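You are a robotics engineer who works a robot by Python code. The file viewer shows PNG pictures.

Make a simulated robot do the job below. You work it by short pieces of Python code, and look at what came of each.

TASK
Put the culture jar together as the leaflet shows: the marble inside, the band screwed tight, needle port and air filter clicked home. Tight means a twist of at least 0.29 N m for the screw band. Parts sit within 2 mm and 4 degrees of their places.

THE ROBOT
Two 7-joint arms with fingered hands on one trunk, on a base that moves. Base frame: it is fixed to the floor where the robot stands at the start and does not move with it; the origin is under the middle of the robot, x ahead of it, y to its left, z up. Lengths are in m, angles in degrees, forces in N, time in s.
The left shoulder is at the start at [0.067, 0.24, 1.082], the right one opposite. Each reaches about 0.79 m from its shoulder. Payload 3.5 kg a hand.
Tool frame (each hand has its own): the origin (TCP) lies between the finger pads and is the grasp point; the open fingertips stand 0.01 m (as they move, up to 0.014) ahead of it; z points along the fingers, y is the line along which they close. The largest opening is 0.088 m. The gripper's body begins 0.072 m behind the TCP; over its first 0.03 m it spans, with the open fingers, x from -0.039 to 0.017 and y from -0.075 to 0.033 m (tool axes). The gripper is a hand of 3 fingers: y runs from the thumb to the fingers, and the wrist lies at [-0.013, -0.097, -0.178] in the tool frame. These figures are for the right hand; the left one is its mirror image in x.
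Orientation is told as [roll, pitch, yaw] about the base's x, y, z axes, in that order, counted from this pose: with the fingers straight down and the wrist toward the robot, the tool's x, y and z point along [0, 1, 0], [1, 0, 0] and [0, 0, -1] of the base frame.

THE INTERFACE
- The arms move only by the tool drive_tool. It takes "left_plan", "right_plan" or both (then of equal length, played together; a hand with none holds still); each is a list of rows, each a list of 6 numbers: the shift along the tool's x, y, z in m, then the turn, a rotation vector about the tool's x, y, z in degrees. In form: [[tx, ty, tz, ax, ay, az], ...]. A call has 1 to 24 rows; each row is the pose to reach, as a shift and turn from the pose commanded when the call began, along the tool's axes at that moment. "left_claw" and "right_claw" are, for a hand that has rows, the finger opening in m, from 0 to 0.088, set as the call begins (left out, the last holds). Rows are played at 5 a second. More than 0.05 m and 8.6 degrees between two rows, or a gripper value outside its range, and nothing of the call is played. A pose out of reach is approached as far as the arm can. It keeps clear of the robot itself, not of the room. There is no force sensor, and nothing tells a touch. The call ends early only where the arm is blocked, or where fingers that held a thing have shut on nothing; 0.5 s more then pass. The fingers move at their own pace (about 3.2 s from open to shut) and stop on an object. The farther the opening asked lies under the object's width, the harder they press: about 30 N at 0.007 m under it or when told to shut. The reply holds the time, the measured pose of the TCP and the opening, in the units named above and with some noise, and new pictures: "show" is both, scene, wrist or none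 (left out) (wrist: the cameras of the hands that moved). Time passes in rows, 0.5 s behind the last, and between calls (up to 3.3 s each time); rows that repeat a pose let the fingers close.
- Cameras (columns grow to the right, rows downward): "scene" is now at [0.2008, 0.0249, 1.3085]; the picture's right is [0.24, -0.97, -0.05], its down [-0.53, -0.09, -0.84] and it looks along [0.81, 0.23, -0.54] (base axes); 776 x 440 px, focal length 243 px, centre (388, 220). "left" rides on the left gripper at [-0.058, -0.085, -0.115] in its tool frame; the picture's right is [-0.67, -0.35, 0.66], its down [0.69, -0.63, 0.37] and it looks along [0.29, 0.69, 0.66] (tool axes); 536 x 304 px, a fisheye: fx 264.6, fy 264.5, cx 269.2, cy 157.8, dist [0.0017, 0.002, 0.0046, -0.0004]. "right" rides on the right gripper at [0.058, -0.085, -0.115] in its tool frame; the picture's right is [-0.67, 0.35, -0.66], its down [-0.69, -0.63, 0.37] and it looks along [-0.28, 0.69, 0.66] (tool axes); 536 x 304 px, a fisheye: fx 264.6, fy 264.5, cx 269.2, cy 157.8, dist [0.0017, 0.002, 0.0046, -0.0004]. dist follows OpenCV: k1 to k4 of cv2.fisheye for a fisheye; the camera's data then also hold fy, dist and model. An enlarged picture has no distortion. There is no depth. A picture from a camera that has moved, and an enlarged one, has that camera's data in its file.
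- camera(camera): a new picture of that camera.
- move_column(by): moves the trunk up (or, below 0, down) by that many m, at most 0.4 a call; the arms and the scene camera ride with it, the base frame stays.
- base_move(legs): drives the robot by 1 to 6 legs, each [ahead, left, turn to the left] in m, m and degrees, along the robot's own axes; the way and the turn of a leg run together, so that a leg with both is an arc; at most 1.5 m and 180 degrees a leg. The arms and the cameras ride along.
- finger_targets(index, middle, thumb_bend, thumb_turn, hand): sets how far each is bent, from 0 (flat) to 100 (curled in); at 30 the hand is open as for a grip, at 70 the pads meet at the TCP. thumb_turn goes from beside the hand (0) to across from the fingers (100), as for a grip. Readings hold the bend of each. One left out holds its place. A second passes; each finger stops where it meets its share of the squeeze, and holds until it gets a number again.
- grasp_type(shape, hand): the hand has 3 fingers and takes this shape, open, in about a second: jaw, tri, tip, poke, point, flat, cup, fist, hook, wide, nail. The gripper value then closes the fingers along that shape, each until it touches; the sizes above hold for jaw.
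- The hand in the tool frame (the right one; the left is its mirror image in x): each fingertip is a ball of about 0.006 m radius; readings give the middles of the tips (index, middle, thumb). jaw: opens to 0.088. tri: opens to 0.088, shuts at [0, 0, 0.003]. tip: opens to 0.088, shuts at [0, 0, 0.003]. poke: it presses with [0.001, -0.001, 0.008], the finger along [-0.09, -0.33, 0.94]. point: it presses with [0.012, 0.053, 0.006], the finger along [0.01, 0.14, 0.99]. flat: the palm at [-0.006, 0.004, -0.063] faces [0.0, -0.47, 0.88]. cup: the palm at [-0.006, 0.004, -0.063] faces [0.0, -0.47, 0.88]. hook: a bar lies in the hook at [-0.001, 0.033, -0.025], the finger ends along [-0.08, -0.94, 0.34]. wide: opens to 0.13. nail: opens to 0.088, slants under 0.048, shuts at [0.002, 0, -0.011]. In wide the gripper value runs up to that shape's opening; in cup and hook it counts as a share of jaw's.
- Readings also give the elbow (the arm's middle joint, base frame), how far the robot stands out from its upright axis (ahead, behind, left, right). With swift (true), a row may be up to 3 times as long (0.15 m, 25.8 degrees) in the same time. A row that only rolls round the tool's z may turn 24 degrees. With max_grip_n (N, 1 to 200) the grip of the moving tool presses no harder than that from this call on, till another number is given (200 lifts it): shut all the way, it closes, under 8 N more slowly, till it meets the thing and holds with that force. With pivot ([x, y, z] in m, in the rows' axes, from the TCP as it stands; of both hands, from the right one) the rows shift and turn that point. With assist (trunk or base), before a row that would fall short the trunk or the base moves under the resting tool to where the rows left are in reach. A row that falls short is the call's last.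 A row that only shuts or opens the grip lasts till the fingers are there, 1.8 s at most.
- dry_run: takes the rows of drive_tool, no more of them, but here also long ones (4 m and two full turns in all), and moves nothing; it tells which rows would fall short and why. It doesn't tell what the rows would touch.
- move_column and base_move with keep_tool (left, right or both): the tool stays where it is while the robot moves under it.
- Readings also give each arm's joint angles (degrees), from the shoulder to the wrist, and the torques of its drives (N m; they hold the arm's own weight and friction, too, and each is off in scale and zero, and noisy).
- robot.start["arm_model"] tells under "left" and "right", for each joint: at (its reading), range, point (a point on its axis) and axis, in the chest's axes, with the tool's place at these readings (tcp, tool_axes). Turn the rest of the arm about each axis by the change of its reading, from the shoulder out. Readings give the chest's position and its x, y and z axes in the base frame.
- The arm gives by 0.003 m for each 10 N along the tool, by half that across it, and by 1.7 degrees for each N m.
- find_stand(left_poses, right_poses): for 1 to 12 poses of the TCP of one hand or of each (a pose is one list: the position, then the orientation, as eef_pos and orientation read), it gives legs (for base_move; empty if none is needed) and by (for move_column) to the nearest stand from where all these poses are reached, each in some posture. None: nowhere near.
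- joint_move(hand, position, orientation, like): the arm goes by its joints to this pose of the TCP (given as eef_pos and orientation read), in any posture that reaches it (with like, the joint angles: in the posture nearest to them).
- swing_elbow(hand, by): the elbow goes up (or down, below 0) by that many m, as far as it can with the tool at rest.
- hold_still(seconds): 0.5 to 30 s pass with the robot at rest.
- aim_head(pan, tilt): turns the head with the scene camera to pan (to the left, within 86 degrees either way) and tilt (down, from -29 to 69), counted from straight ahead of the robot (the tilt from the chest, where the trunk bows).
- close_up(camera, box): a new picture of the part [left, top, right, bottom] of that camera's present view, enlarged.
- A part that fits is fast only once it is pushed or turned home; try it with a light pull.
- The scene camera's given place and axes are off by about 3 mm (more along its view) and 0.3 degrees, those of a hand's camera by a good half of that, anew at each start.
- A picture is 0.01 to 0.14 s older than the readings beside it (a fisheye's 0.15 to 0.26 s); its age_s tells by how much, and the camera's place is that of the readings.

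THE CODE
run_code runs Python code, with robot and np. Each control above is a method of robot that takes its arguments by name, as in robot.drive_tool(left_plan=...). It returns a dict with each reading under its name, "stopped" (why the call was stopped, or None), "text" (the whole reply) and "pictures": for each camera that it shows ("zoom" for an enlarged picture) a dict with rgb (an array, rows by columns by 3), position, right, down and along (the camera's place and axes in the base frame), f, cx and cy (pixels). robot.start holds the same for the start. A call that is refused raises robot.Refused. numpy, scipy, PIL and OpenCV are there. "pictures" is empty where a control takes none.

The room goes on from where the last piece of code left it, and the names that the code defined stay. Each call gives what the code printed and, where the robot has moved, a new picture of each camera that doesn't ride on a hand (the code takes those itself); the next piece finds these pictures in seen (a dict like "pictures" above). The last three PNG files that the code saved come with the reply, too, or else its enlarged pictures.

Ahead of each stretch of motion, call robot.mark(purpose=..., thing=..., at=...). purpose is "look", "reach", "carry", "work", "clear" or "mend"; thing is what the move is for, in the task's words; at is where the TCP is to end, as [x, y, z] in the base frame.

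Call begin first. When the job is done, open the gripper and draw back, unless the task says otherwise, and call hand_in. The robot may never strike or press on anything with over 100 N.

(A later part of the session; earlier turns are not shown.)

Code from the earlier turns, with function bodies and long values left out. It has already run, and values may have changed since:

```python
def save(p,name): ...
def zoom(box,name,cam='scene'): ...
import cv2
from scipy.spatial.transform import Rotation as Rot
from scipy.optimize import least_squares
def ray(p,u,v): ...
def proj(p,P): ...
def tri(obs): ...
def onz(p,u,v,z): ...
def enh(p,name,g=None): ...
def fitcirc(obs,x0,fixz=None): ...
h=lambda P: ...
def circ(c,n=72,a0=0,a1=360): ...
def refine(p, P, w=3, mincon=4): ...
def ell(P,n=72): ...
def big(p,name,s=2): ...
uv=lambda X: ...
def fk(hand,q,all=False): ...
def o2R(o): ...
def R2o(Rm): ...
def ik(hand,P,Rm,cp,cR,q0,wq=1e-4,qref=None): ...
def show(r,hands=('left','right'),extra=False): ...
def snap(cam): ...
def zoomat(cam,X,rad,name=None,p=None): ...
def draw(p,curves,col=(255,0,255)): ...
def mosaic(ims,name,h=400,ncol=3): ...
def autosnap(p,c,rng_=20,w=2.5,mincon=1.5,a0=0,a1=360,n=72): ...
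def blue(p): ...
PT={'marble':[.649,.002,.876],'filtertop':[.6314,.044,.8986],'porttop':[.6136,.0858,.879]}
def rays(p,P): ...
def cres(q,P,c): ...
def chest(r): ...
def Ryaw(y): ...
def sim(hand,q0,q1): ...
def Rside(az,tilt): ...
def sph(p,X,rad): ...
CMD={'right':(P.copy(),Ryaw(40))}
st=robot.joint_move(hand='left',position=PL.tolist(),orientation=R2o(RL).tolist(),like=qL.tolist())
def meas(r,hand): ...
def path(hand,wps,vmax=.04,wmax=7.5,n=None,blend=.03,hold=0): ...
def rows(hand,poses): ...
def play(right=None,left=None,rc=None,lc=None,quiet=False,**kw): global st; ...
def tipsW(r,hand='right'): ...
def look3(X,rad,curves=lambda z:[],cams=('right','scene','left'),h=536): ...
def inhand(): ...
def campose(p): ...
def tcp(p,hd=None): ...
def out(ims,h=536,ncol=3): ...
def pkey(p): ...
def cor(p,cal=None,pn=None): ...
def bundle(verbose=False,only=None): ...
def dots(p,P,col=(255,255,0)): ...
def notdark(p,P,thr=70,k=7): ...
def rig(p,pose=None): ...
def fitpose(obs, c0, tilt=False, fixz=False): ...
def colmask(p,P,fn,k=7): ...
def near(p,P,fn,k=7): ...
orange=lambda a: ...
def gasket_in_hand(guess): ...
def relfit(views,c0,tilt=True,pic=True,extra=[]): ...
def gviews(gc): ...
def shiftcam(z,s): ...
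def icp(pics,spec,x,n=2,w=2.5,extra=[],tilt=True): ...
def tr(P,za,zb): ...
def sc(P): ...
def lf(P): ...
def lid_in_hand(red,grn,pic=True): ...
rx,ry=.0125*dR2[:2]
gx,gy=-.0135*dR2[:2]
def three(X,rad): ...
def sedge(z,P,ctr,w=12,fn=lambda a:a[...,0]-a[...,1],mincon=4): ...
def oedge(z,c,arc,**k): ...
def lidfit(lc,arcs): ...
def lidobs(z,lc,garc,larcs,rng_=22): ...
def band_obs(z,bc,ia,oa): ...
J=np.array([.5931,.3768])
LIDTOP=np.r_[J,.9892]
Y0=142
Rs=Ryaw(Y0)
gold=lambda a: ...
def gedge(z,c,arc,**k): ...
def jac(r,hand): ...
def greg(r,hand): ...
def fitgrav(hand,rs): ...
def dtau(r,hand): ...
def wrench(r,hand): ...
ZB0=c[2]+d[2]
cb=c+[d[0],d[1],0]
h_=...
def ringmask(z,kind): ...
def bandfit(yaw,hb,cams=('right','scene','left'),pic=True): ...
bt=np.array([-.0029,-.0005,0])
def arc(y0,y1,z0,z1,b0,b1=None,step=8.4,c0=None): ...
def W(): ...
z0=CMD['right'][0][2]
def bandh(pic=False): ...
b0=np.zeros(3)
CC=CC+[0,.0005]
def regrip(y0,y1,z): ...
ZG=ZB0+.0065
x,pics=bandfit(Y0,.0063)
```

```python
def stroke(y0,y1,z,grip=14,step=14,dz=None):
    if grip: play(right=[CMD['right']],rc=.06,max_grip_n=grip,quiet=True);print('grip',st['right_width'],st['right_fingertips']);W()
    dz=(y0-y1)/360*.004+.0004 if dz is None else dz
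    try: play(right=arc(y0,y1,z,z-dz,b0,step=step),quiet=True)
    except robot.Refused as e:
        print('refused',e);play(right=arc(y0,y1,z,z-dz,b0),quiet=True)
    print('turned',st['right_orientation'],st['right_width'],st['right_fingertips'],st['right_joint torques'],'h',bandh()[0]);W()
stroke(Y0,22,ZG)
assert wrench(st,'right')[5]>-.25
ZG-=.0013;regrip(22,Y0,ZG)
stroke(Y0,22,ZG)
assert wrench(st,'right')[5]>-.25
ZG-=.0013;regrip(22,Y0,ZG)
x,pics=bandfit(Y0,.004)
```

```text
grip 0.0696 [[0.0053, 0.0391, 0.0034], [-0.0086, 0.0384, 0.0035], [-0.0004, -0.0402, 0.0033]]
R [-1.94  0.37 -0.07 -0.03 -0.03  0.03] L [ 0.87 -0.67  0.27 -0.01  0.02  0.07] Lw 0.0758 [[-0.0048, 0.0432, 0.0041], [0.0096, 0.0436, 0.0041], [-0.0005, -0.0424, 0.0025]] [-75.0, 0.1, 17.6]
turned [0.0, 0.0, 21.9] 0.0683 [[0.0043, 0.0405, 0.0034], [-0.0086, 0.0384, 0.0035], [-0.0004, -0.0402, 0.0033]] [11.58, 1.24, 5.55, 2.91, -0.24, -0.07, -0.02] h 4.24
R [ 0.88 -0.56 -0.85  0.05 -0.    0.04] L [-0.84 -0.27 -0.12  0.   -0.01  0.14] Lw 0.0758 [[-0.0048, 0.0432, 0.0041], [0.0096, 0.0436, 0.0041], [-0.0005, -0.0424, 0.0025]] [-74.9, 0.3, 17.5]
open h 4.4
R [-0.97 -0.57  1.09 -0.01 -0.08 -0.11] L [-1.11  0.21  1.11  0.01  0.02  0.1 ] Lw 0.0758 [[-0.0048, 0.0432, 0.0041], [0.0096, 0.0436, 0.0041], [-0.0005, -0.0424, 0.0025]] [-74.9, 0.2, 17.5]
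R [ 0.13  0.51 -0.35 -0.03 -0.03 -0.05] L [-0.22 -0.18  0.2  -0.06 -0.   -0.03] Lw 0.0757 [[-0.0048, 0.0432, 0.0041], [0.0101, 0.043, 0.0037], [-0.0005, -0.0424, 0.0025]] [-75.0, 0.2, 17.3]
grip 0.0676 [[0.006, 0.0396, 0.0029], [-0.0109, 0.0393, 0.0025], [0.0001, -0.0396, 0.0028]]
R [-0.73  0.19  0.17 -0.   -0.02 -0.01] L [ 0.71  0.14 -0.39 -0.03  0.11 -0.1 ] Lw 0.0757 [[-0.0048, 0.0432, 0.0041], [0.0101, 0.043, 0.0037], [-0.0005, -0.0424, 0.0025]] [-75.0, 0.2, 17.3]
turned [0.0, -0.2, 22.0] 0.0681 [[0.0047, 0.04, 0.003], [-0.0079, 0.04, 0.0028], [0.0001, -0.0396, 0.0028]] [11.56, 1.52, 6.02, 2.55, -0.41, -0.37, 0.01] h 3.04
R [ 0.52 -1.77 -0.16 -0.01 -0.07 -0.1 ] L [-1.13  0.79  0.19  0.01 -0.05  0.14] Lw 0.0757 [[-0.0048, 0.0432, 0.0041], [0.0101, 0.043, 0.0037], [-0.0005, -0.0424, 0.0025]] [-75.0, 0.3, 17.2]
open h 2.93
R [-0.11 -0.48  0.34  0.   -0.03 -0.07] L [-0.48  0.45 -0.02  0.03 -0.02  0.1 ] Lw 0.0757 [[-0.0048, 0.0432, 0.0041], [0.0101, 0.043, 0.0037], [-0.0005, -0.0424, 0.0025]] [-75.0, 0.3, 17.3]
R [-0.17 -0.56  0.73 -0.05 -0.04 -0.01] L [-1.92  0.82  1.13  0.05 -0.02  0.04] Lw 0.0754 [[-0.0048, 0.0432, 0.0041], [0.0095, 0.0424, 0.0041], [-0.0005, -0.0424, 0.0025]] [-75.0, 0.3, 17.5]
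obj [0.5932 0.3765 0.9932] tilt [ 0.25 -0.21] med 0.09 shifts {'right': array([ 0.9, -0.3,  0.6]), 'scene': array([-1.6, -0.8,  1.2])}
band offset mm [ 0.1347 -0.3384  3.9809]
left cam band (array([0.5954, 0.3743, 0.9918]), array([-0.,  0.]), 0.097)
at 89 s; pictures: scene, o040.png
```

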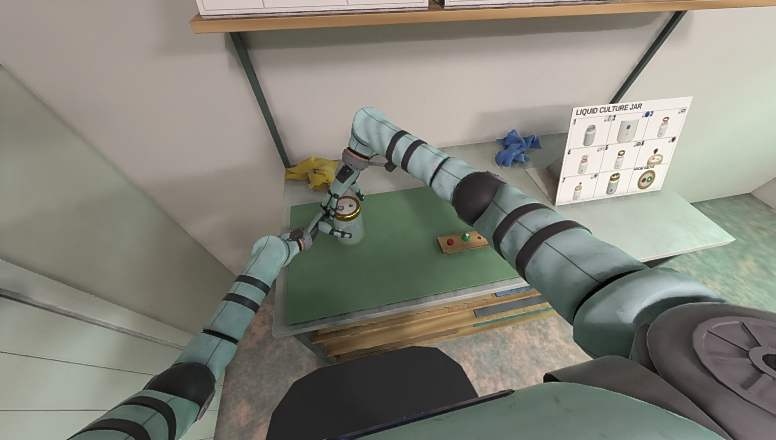

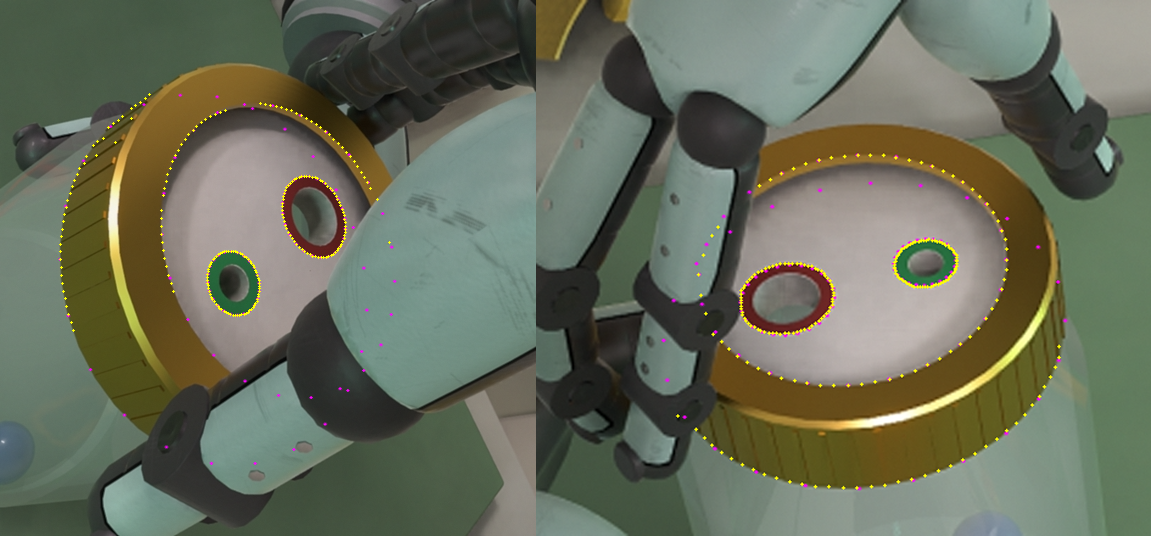

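```python
stroke(Y0,22,ZG)
w=wrench(st,'right')
if w[5]>-.25:
    ZG-=.0013;regrip(22,Y0,ZG)
    x,pics=bandfit(Y0,.0027)
```

```text
grip 0.0681 [[0.005, 0.0387, 0.0028], [-0.0105, 0.0395, 0.0024], [0.0004, -0.0405, 0.0027]]
R [-0.47 -0.33  0.98 -0.02 -0.01  0.  ] L [-0.41  0.73  0.94 -0.02  0.04 -0.03] Lw 0.0747 [[-0.005, 0.0429, 0.003], [0.0095, 0.0424, 0.0041], [-0.0016, -0.0423, 0.0038]] [-75.0, 0.1, 17.4]
turned [0.1, 0.1, 22.0] 0.0693 [[0.0061, 0.0399, 0.0024], [-0.0091, 0.0386, 0.0023], [0.0009, -0.0401, 0.0034]] [12.47, 0.75, 5.82, 3.37, -0.14, -0.24, -0.01] h 1.79
R [-2.13 -2.06  1.8  -0.04 -0.13 -0.1 ] L [-2.08  1.78 -0.36  0.03 -0.02  0.35] Lw 0.074 [[-0.005, 0.0429, 0.003], [0.0106, 0.0426, 0.0044], [-0.0006, -0.0434, 0.0031]] [-75.0, 0.1, 17.3]
open h 1.48
R [-0.14 -0.28  0.57 -0.03 -0.03 -0.02] L [-1.35 -0.83  0.19  0.03  0.    0.31] Lw 0.074 [[-0.005, 0.0429, 0.003], [0.0106, 0.0426, 0.0044], [-0.0006, -0.0434, 0.0031]] [-75.0, 0.2, 17.4]
R [-0.73 -0.57  1.05 -0.05 -0.04 -0.01] L [-0.2   0.49 -0.14 -0.02  0.03 -0.05] Lw 0.074 [[-0.005, 0.0429, 0.003], [0.0106, 0.0426, 0.0044], [-0.0006, -0.0434, 0.0031]] [-75.0, 0.2, 17.4]
obj [0.5933 0.3765 0.9918] tilt [ 0.37 -0.1 ] med 0.168 shifts {'right': array([ 0.2, -0.8,  1.8]), 'scene': array([-1.1, -1.4,  1.1])}
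band offset mm [ 0.2049 -0.3415  2.6488]
left cam band (array([0.5973, 0.3741, 0.9895]), array([0., 0.]), 0.139)
at 97 s; pictures: scene, o041.png
```

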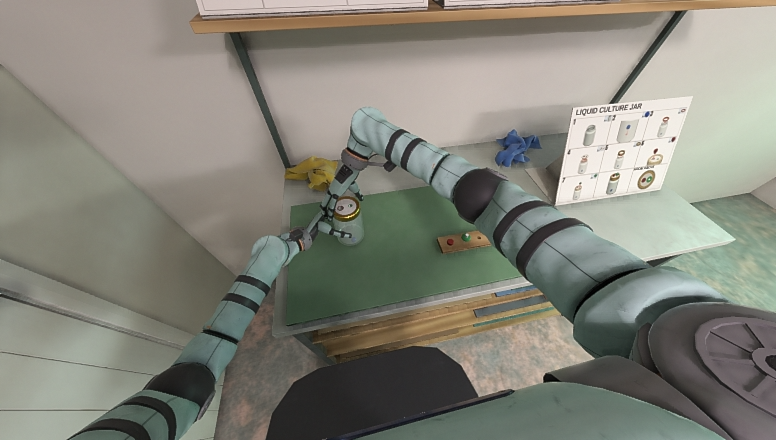

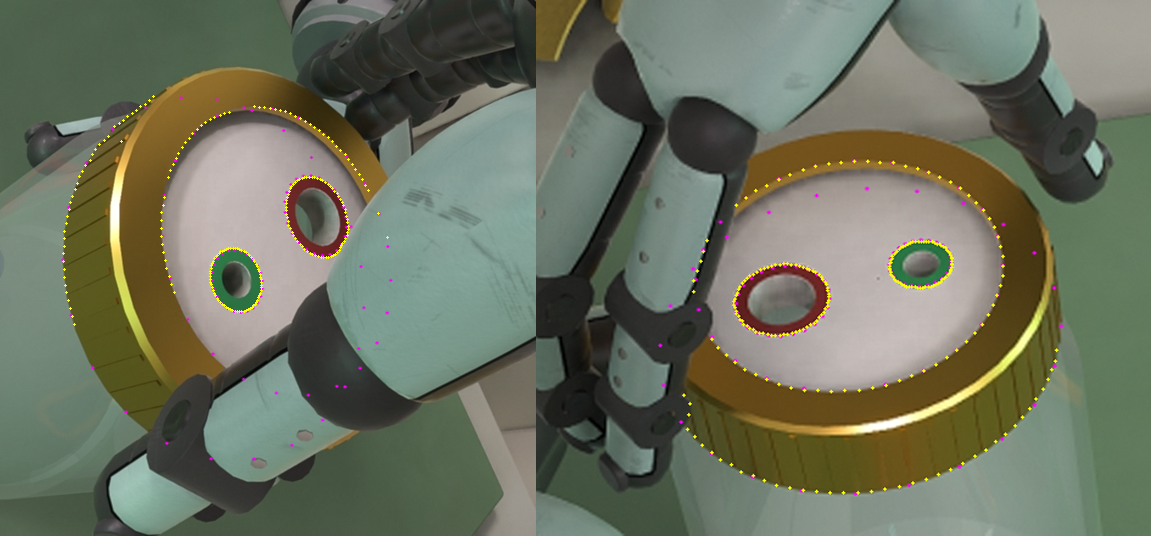

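```python
def lidang():
    z=zoomat('scene',[*J,.99],.045);q=cor(z,pn={});o=[]
    for kind in('red','grn'):
        m_=ringmask(z,kind).astype(np.uint8);roi=np.zeros_like(m_);cv2.fillPoly(roi,[proj(q,circ([*LIDTOP,.026])).astype(np.int32)],1)
        ys,xs=np.nonzero(m_*roi)
        if len(xs)<30: return None
        e=cv2.fitEllipse(cv2.convexHull(np.c_[xs,ys].astype(np.int32)));o.append(onz(q,*e[0],LIDTOP[2]))
    d=o[0]-o[1];return round(np.degrees(np.arctan2(d[1],d[0])),1),round(np.linalg.norm(d)*1000,1),((o[0]+o[1])/2)[:2]
print(lidang())
stroke(Y0,97,ZG,grip=18,step=12);print(lidang())
y=97;zc=CMD['right'][0][2]
while y>60 and wrench(st,'right')[5]>-.4:
    y-=8;zc-=.00009
    play(right=[(np.r_[CC,zc],Ryaw(y+4)),(np.r_[CC,zc],Ryaw(y))],quiet=True)
    print(y,st['right_orientation'],st['right_fingertips'],dtau(st,'right').round(2),lidang());W()
pics=three([*J,.99],.05);out([z['rgb'] for z in pics.values()])
```

```text
(np.float64(120.2), np.float64(26.1), array([0.5936, 0.3774]))
grip 0.0662 [[0.0049, 0.0395, 0.0028], [-0.0085, 0.0398, 0.003], [0.0, -0.0402, 0.0024]]
R [-2.    0.29  0.17 -0.03 -0.03  0.07] L [-1.25 -0.64 -0.11  0.07  0.04  0.47] Lw 0.074 [[-0.005, 0.0429, 0.003], [0.0106, 0.0426, 0.0044], [-0.0006, -0.0434, 0.0031]] [-75.0, 0.1, 17.4]
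turned [-0.1, -0.3, 97.1] 0.0662 [[0.0049, 0.0395, 0.0028], [-0.0096, 0.0386, 0.0023], [0.0, -0.0402, 0.0024]] [12.84, 2.92, 6.24, 2.53, 0.26, 0.24, -0.05] h 0.92
R [-0.54  0.03 -1.32  0.07 -0.02  0.06] L [ 1.07 -0.58 -0.03  0.01 -0.04 -0.05] Lw 0.0747 [[-0.005, 0.0429, 0.003], [0.009, 0.0427, 0.0039], [-0.0006, -0.0434, 0.0031]] [-74.9, 0.3, 17.4]
(np.float64(119.9), np.float64(26.1), array([0.5935, 0.3771]))
89 [0.0, -0.1, 89.2] [[0.0049, 0.0395, 0.0028], [-0.0096, 0.0386, 0.0023], [0.0, -0.0402, 0.0024]] [-0.98  0.45 -0.78  0.32  0.17 -0.21  0.08] (np.float64(119.8), np.float64(26.1), array([0.5936, 0.3768]))
R [-1.55 -1.89 -0.62  0.05 -0.02 -0.09] L [-0.94  0.29  0.63  0.07 -0.09  0.25] Lw 0.0746 [[-0.005, 0.0429, 0.003], [0.009, 0.0427, 0.0039], [-0.0003, -0.0441, 0.0026]] [-74.9, 0.3, 17.3]
81 [0.1, -0.3, 80.9] [[0.0049, 0.0395, 0.0028], [-0.0096, 0.0386, 0.0023], [0.0011, -0.0409, 0.0026]] [ 0.6  -0.58 -0.01  0.19 -0.08  0.2   0.09] (np.float64(119.7), np.float64(26.1), array([0.5935, 0.3766]))
R [ 0.04  1.68 -0.01 -0.06 -0.06 -0.13] L [-1.35  0.6   0.92  0.06  0.    0.1 ] Lw 0.0746 [[-0.005, 0.0429, 0.003], [0.009, 0.0427, 0.0039], [-0.0003, -0.0441, 0.0026]] [-74.9, 0.3, 17.4]
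73 [0.0, -0.3, 73.0] [[0.0049, 0.0395, 0.0028], [-0.0096, 0.0386, 0.0023], [0.0011, -0.0409, 0.0026]] [-0.51  0.11 -0.9  -0.57  0.02 -0.24  0.09] (np.float64(119.2), np.float64(26.1), array([0.5937, 0.3767]))
R [-0.25 -0.39 -1.62 -0.07 -0.01 -0.15] L [ 0.61  0.9   0.48 -0.04 -0.04 -0.28] Lw 0.0746 [[-0.005, 0.0429, 0.003], [0.009, 0.0427, 0.0039], [-0.0001, -0.0431, 0.003]] [-74.9, 0.3, 17.3]
65 [0.2, -0.3, 65.4] [[0.0049, 0.0395, 0.0028], [-0.0088, 0.0388, 0.003], [-0.0001, -0.0397, 0.0036]] [-0.49  0.23 -0.24 -0.53 -0.29 -0.29  0.15] None
R [ 0.56 -0.11 -1.15 -0.08 -0.11 -0.32] L [-0.29  0.24  0.92 -0.04 -0.02 -0.09] Lw 0.0746 [[-0.005, 0.0429, 0.003], [0.0107, 0.0431, 0.0039], [-0.0001, -0.0431, 0.003]] [-75.0, 0.1, 17.2]
57 [0.2, -0.1, 57.3] [[0.0061, 0.0379, 0.0044], [-0.0094, 0.0403, 0.0028], [-0.0023, -0.0405, 0.0018]] [-0.72  1.46  0.37 -1.21 -0.41 -0.35  0.22] None
R [ 2.07 -0.82 -0.98  0.02  0.02 -0.35] L [-1.22  1.53  0.71 -0.03 -0.02 -0.03] Lw 0.0746 [[-0.005, 0.0429, 0.003], [0.0107, 0.0431, 0.0039], [-0.0001, -0.0431, 0.003]] [-75.1, 0.2, 16.9]
at 104 s; pictures: scene, o042.png
```

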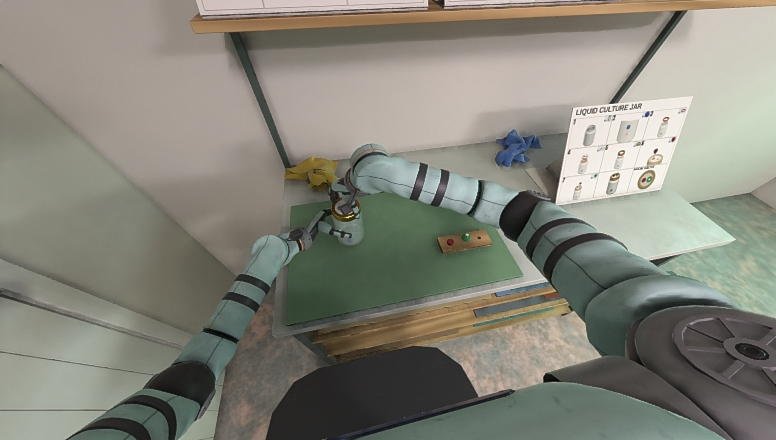

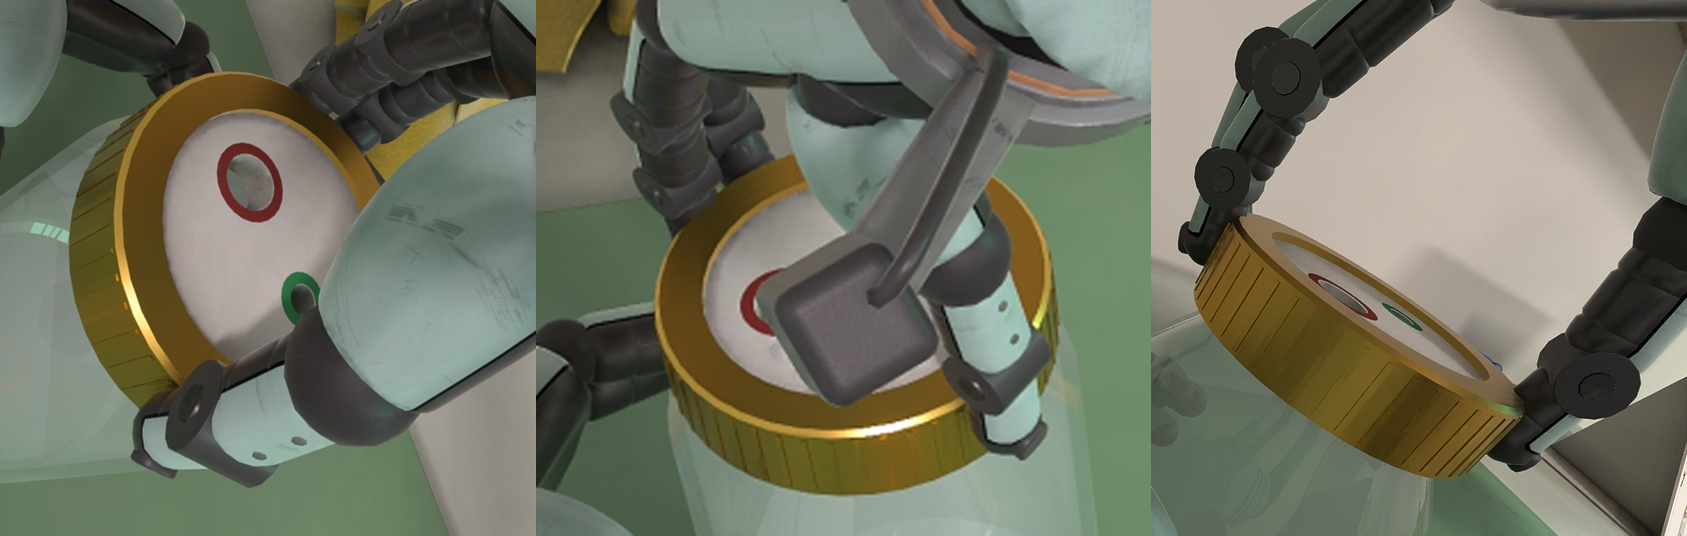

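```python
def fixedz(cam,box): return robot.close_up(camera=cam,box=box)['pictures']['zoom']['rgb']
pl_=snap('left');uL=proj(pl_,LIDTOP)[0].astype(int);boxL=[int(uL[0]-45),int(uL[1]-35),int(uL[0]+45),int(uL[1]+35)];boxR=[175,130,335,290]
ims=[fixedz('right',boxR)];iml=[fixedz('left',boxL)]
for i in range(2):
    y-=8;zc-=.00009
    play(right=[(np.r_[CC,zc],Ryaw(y+4)),(np.r_[CC,zc],Ryaw(y))],quiet=True)
    print(y,st['right_orientation'],st['right_fingertips'],dtau(st,'right').round(2),dtau(st,'left').round(2));W()
    ims.append(fixedz('right',boxR));iml.append(fixedz('left',boxL))
    if wrench(st,'right')[5]<-.6: break
out(ims+iml,ncol=len(ims))
```

```text
49 [0.4, -0.2, 50.0] [[0.0058, 0.0393, 0.0029], [-0.0083, 0.0404, 0.0034], [-0.0036, -0.04, 0.0018]] [-0.88  2.46 -0.28 -1.34 -0.5  -0.63  0.36] [-0.2   1.18  0.72  0.17  0.15  0.15  0.1 ]
R [ 1.89 -2.18 -1.31  0.02 -0.05 -0.59] L [-2.71  2.05  1.52 -0.01  0.04  0.17] Lw 0.0747 [[-0.005, 0.0429, 0.003], [0.0107, 0.0431, 0.0039], [-0.0007, -0.0428, 0.0019]] [-74.9, 0.3, 16.6]
41 [0.2, -0.2, 42.3] [[0.0063, 0.0395, 0.0038], [-0.0084, 0.0386, 0.0036], [-0.002, -0.0403, 0.002]] [ 0.39  1.59  0.4  -1.82 -0.69 -0.47  0.57] [-0.15  0.59  0.39  0.21  0.19  0.25  0.04]
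R [ 2.87  0.35 -0.63 -0.09 -0.05 -0.83] L [-2.25  0.72  1.32  0.02 -0.06  0.4 ] Lw 0.0746 [[-0.0045, 0.0436, 0.0044], [0.0107, 0.0431, 0.0039], [0.0013, -0.0434, 0.0019]] [-75.0, 0.4, 16.1]
at 106 s; pictures: scene, o043.png
```

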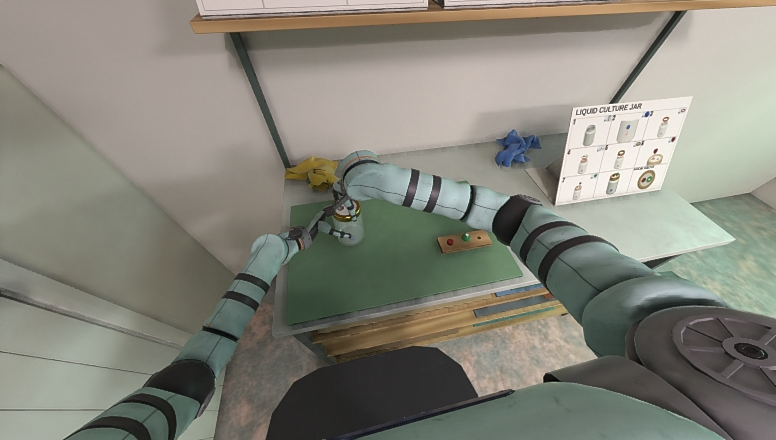

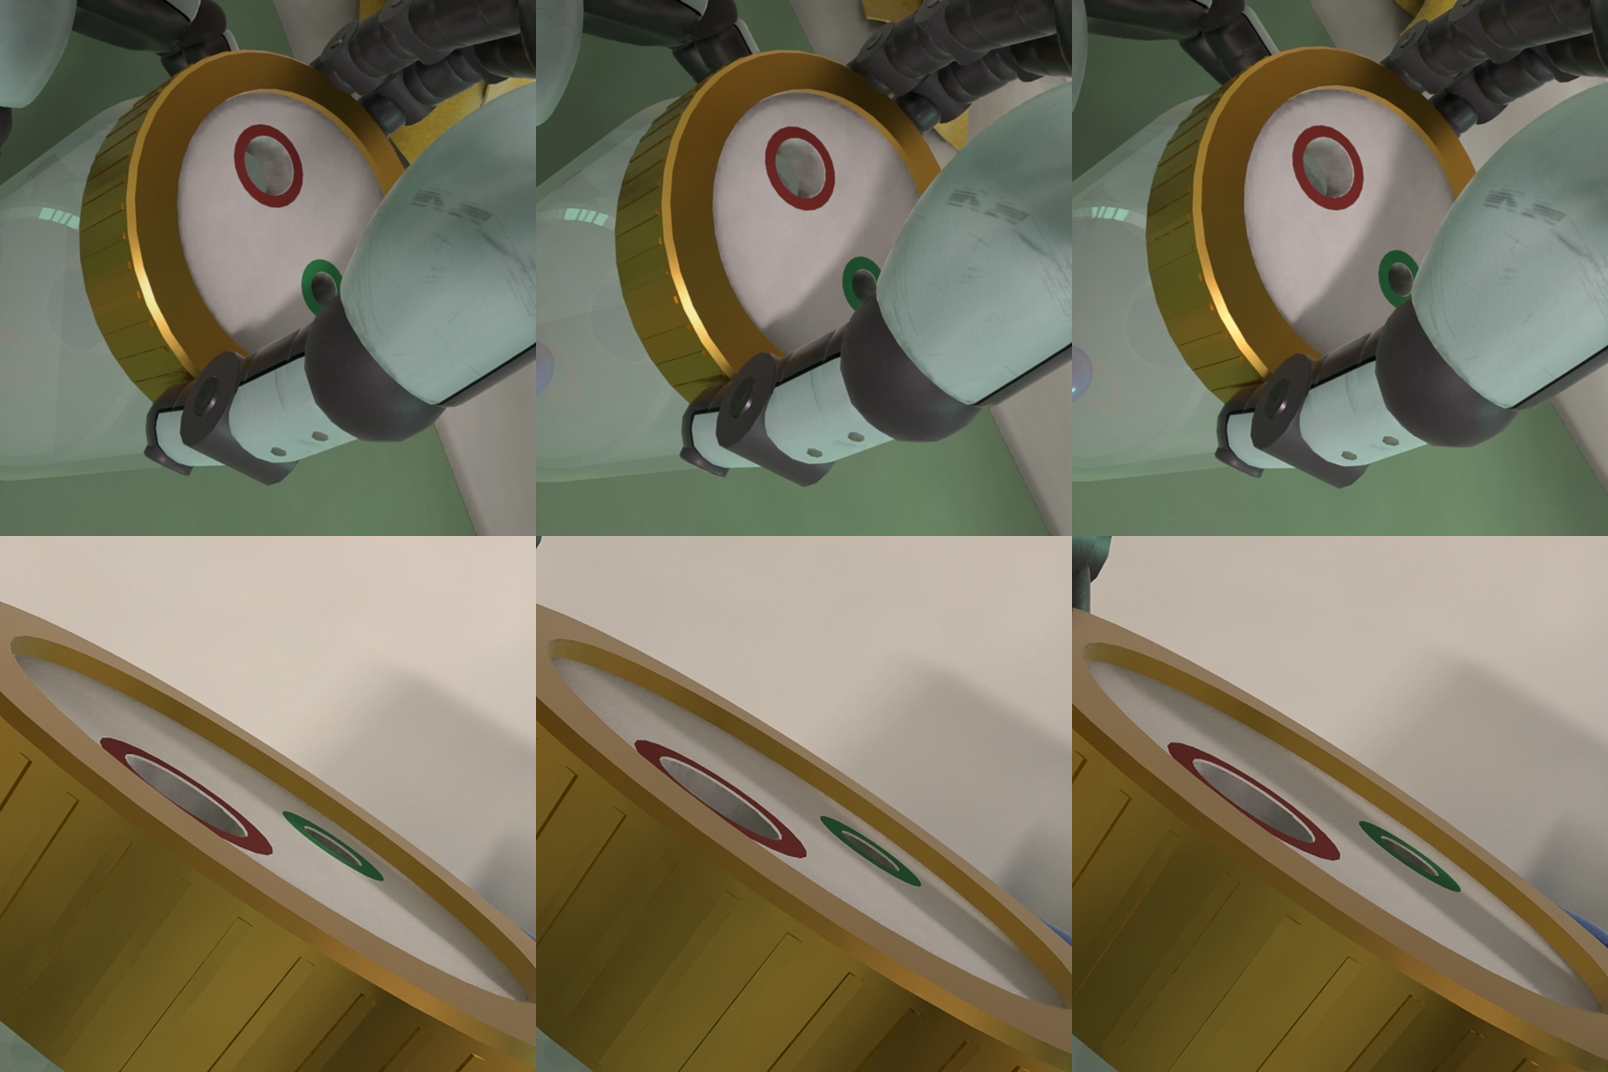

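```python
c=CMD['right'][0]
robot.mark(purpose='clear',thing='screw band',at=[float(c[0]),float(c[1]),1.02])
play(right=[CMD['right']],rc=.088,quiet=True);W()
play(right=path('right',[([c[0],c[1],1.02],CMD['right'][1])],n=3),quiet=True)
Rk=Ryaw(35);PO=PT['porttop'].copy();g=PO+Rk@[.0015,.0005,0]
robot.mark(purpose='reach',thing='needle port',at=[float(g[0]),float(g[1]),0.886])
pl=path('right',[([c[0]+.005,c[1]-.1,1.028],Ryaw(39)),([g[0],g[1],.97],Rk),([g[0],g[1],.905],Rk)],vmax=.035,blend=.03)
play(right=pl,rc=.034)
```

```text
R [-0.46 -0.25  0.24 -0.03 -0.07 -0.09] L [-0.86  0.71  0.45 -0.04  0.06  0.04] Lw 0.0736 [[-0.0045, 0.0431, 0.003], [0.0092, 0.0428, 0.0039], [-0.0014, -0.043, 0.0016]] [-75.0, 0.0, 17.4]
t 111.4 stopped None
right [0.6116, 0.0871, 0.9045] [0.1, 0.1, 35.2] w 0.0355 bend [55.0, 55.0, 54.0, 100.0]
   q [19.6, 64.2, -39.5, 117.5, 51.5, -64.1, 61.4] tau [7.02, 7.97, 6.38, 2.55, -0.12, 0.07, 0.06] el [0.4156, -0.2369, 1.1302]
   tips [[0.0048, 0.0234, 0.0031], [-0.0089, 0.0227, 0.0033], [0.0, -0.0236, 0.0019]]
   err mm [ 0.0277 -1.0257 -0.5   ] deg [0.02 0.14 0.2 ]
at 111 s; pictures: scene
```

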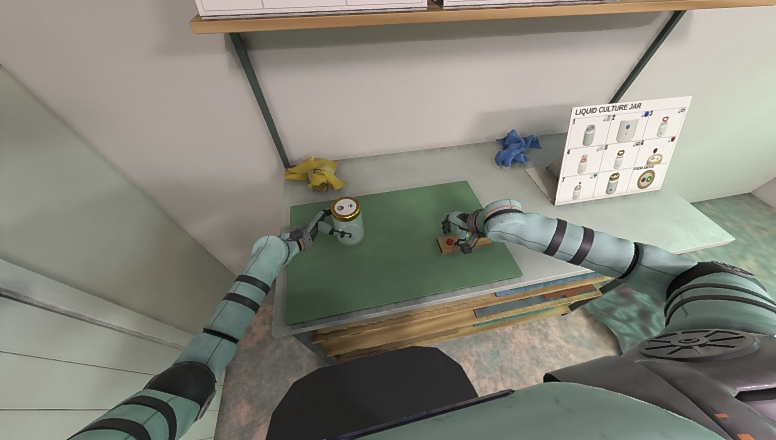

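```python
la=lidang();print(la,bandh()[0])
dR2=np.array([np.cos(np.radians(la[0])),np.sin(np.radians(la[0])),0]);rx,ry=.0125*dR2[:2];gx,gy=-.0135*dR2[:2]
J=la[2]+.0005*dR2[:2];LIDTOP=np.r_[J,.9892]
out([zoomat('left',[*J,.975],.055)['rgb'],zoomat('scene',[*J,.975],.05)['rgb']],h=700)
redf=lambda a:(a[...,0]-2*a[...,1]+a[...,2])/(a.sum(-1)+20)*300
def hull_px(q,pts):
    P=proj(q,pts).astype(np.float32);H=cv2.convexHull(P)[:,0,:].astype(float);H=np.vstack([H,H[:1]])
    s=np.r_[0,np.cumsum(np.linalg.norm(np.diff(H,axis=0),axis=1))];t=np.linspace(0,s[-1],90,endpoint=False)
    return np.c_[np.interp(t,s,H[:,0]),np.interp(t,s,H[:,1])]
def solid(x,prof):
    Rt=Rot.from_rotvec([x[3],x[4],0]).as_matrix()
    return x[:3]+np.vstack([circ([0,0,dz,r_],90) for r_,dz in prof])@Rt.T
def silres(q,P,x,prof):
    H=cv2.convexHull(proj(q,solid(x,prof)).astype(np.float32),returnPoints=False)[:,0];Q=proj(q,solid(x,prof))[H]
    E_=np.roll(Q,-1,0)-Q;L_=np.linalg.norm(E_,axis=1);ok=L_>.05;N=np.c_[E_[:,1],-E_[:,0]][ok]/L_[ok,None];Q=Q[ok];N*=np.sign(((Q-Q.mean(0))*N).sum(1))[:,None]
    return ((P[:,None,:]-Q[None])*N[None]).sum(2).max(1)*np.linalg.norm(x[:3]-q['position'])/q['f']*1000
HEAD=[(.0085,0),(.0095,-.001),(.0095,-.009)]
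z=rig(zoomat('right',PO-[0,0,.004],.02));q=cor(z,pn={});x0=np.r_[PO,0,0];Hh=hull_px(q,solid(x0,HEAD));P=sedge(z,Hh,Hh.mean(0),w=25,fn=redf)
s=least_squares(lambda v:silres(q,P,np.r_[v[:2],PO[2],0,0],[(r_+v[2],dz) for r_,dz in HEAD]),np.r_[PO[:2],0],x_scale=1e-3,diff_step=None,loss='soft_l1',f_scale=.1);print(s.x,PO,np.median(np.abs(s.fun)))
po=np.r_[s.x[:2],PO[2]];HEAD=[(r_+s.x[2],dz) for r_,dz in HEAD]
out([dots(draw(q,[solid(np.r_[po,0,0],HEAD)[::4]]),P),zoomat('scene',PO+[0,0,.01],.04)['rgb']])
```

```text
(np.float64(118.3), np.float64(26.1), array([0.5936, 0.3761])) 0.63
[ 0.6127  0.0885 -0.    ] [0.612  0.0866 0.8835] 0.022827917480329953
at 111 s; pictures: o044.png, o045.png
```

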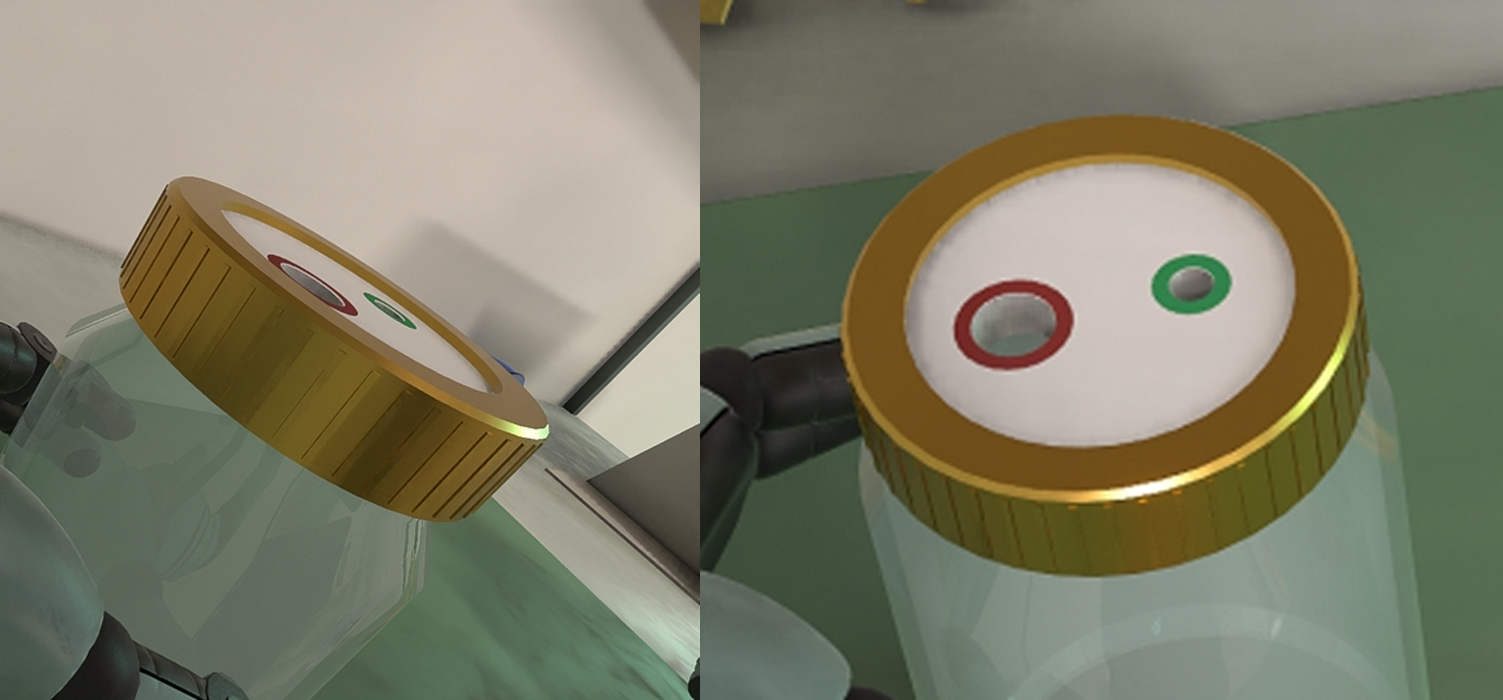

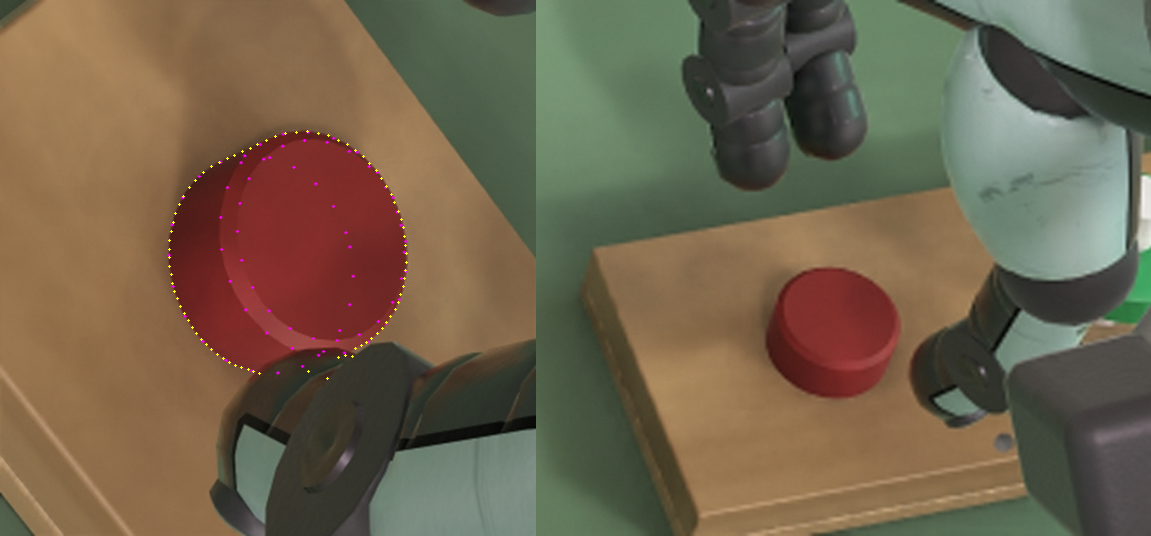

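```python
g=po+Rk@[.002,.0003,0]
play(right=path('right',[([g[0],g[1],.8856],Rk)],n=4));W()
play(right=[CMD['right']],rc=.003,max_grip_n=14);W()
zs=look3(po,.028,cams=('right','scene'))
```

```text
t 113.4 stopped None
right [0.6113, 0.0883, 0.8854] [0.1, 0.1, 35.2] w 0.0355 bend [55.0, 55.0, 54.0, 100.0]
   q [18.8, 61.6, -40.5, 114.8, 48.4, -62.4, 60.3] tau [7.82, 7.27, 6.17, 2.11, -0.1, 0.19, -0.06] el [0.4147, -0.2329, 1.1187]
   tips [[0.0048, 0.0234, 0.0031], [-0.0089, 0.0227, 0.0033], [0.0, -0.0236, 0.0019]]
   err mm [-0.4611 -1.9672 -0.2   ] deg [0.02 0.14 0.2 ]
R [ 1.37  0.75 -0.67 -0.05  0.05  0.09] L [ 1.25  0.15  0.52  0.02  0.08 -0.09] Lw 0.0747 [[-0.0043, 0.0437, 0.0038], [0.0092, 0.0428, 0.0039], [-0.0001, -0.0432, 0.0013]] [-75.1, 0.2, 17.5]
t 115.3 stopped None
right [0.6112, 0.0885, 0.8853] [0.1, 0.1, 35.2] w 0.0117 bend [67.0, 64.0, 64.0, 100.0]
   q [18.8, 61.6, -40.5, 114.8, 48.4, -62.4, 60.3] tau [7.24, 6.92, 6.46, 2.09, -0.11, 0.05, 0.0] el [0.4131, -0.2313, 1.1153]
   tips [[0.0041, 0.0096, 0.003], [-0.0087, 0.013, 0.0036], [0.0003, -0.0114, 0.0017]]
   err mm [-0.5611 -1.7672 -0.3   ] deg [0.02 0.14 0.2 ]
R [ 0.94  0.35 -0.6  -0.09  0.02 -0.04] L [ 1.28 -0.74  0.04  0.01  0.01  0.01] Lw 0.0747 [[-0.0043, 0.0437, 0.0038], [0.0092, 0.0428, 0.0039], [-0.0001, -0.0432, 0.0013]] [-75.1, 0.2, 17.5]
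at 115 s; pictures: scene, o046.png
```

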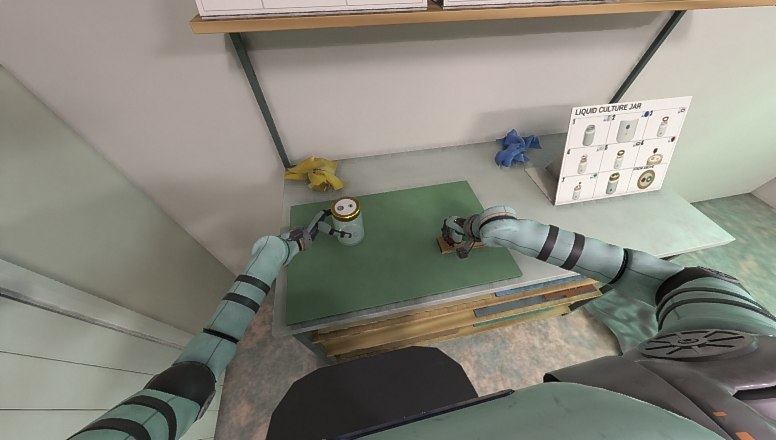

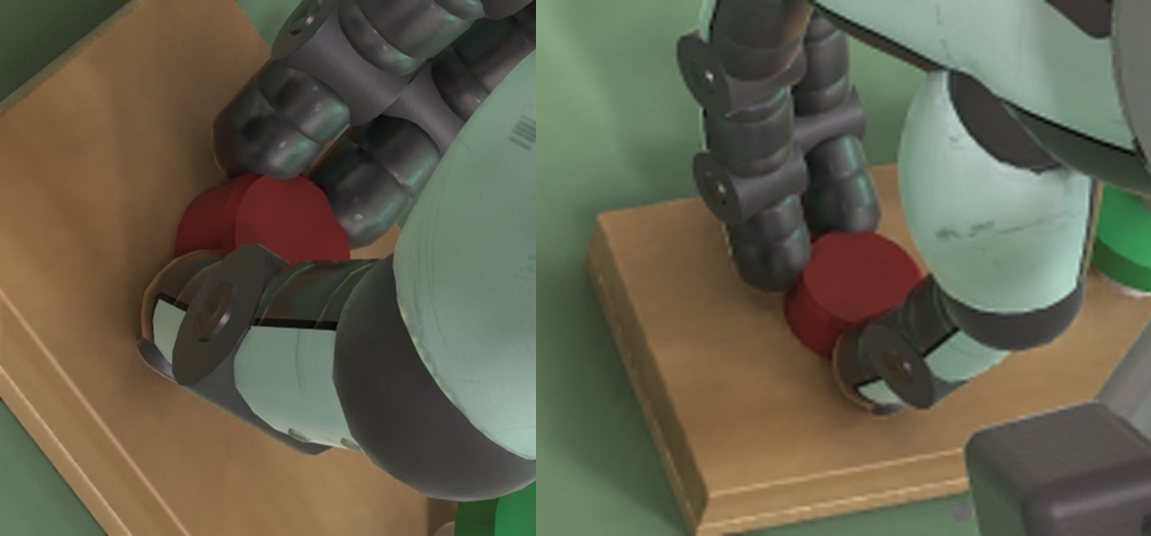

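```python
boxP=[205,165,300,250]
ims=[fixedz('right',boxP)]
RH=LIDTOP+[rx,ry,0]
robot.mark(purpose='carry',thing='needle port',at=[float(RH[0]),float(RH[1]),1.0])
c=CMD['right'][0]
play(right=path('right',[(c+[0,0,.013],Rk)],n=4));W()
ims.append(fixedz('right',boxP));ims.append(zoomat('scene',po+[0,0,.008],.028)['rgb'])
out(ims)
```

```text
t 116.5 stopped None
right [0.6112, 0.091, 0.8985] [0.1, 0.1, 35.2] w 0.0118 bend [67.0, 64.0, 64.0, 100.0]
   q [19.7, 62.8, -39.9, 116.6, 50.4, -64.2, 61.3] tau [7.58, 6.98, 5.99, 2.13, -0.07, 0.08, 0.05] el [0.4185, -0.2325, 1.1231]
   tips [[0.0041, 0.0096, 0.003], [-0.0087, 0.013, 0.0036], [0.0002, -0.0131, 0.0012]]
   err mm [-0.5611  0.7328 -0.1   ] deg [0.02 0.14 0.2 ]
R [ 0.6   0.73 -0.8  -0.12 -0.   -0.11] L [-0.51 -0.5   0.77  0.04  0.01  0.12] Lw 0.0747 [[-0.0043, 0.0437, 0.0038], [0.0092, 0.0428, 0.0039], [-0.0001, -0.0432, 0.0013]] [-75.1, 0.2, 17.5]
at 116 s; pictures: scene, o047.png
```

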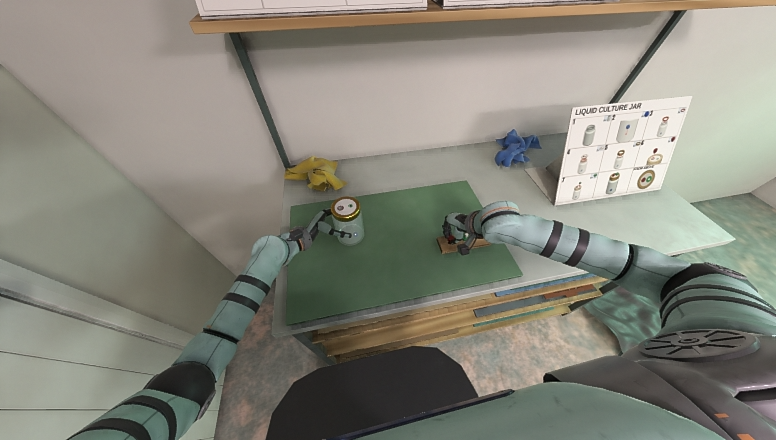

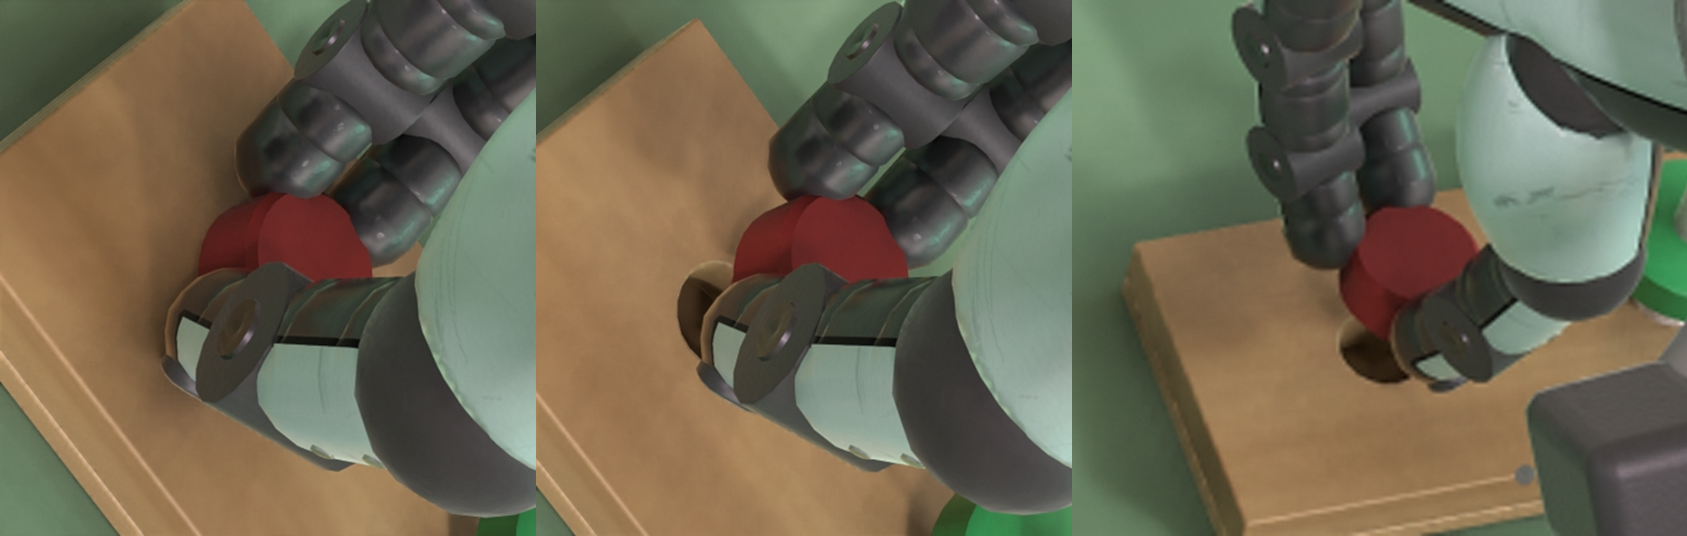

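```python
pt_=Rk.T@(po-c);print(pt_)
g=RH-Rk@pt_+[-.0004,0,0]
c=CMD['right'][0]
pl=path('right',[([c[0],c[1]+.01,.96],Rk),([g[0]+.005,g[1]-.1,1.045],Rk),([g[0],g[1],1.045],Rk),([g[0],g[1],1.018],Rk)],vmax=.035,blend=.025)
print(np.array([p for p,_ in pl])[-6:])
play(right=pl);W()
```

```text
[-0.002  -0.0003  0.0021]
[[0.5917 0.2875 1.0419]
 [0.5896 0.3214 1.045 ]
 [0.5878 0.3559 1.045 ]
 [0.5865 0.3827 1.039 ]
 [0.5862 0.3891 1.0246]
 [0.5862 0.3894 1.018 ]]
t 120.3 stopped None
right [0.5866, 0.3904, 1.0183] [0.0, 0.1, 35.2] w 0.0106 bend [68.0, 64.0, 65.0, 100.0]
   q [62.5, 22.5, -54.3, 93.5, 63.3, -101.2, 89.2] tau [13.24, 1.73, 6.78, 2.05, -0.15, -0.09, 0.01] el [0.5109, 0.0392, 1.1431]
   tips [[0.0051, 0.0087, 0.0033], [-0.0091, 0.0123, 0.0033], [0.0, -0.0134, 0.0028]]
   err mm [0.4424 1.0105 0.3   ] deg [-0.06  0.08  0.2 ]
R [-0.61 -0.79  0.99 -0.07 -0.05 -0.08] L [-0.85  0.11  1.15  0.01 -0.01  0.01] Lw 0.0747 [[-0.0043, 0.0437, 0.0038], [0.0092, 0.0428, 0.0039], [-0.0001, -0.0432, 0.0013]] [-75.0, 0.2, 17.4]
at 120 s; pictures: scene
```

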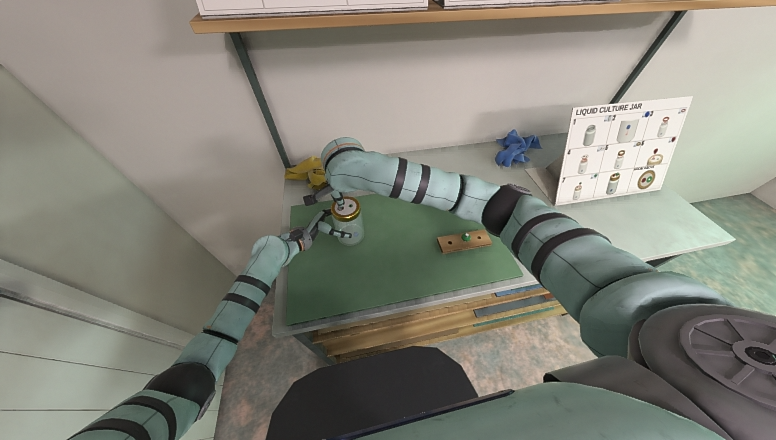

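```python
pw=CMD['right'][0]+Rk@pt_
pics=three(RH+[0,0,.012],.03)
pics['left']=rig(pics['left'])
RED=np.r_[RH,.0085];GRN=np.r_[LIDTOP+[gx,gy,0],.0057];BI=np.r_[LIDTOP+[0,0,.0017],.0279]
out([draw(cor(z,pn={}),[circ(RED,12),circ(BI,24),solid(np.r_[pw,0,0],HEAD)[::8]]) for z in pics.values()])
out([pics['left']['rgb']],h=1000)
```

```text
at 120 s; pictures: o048.png, o049.png
```

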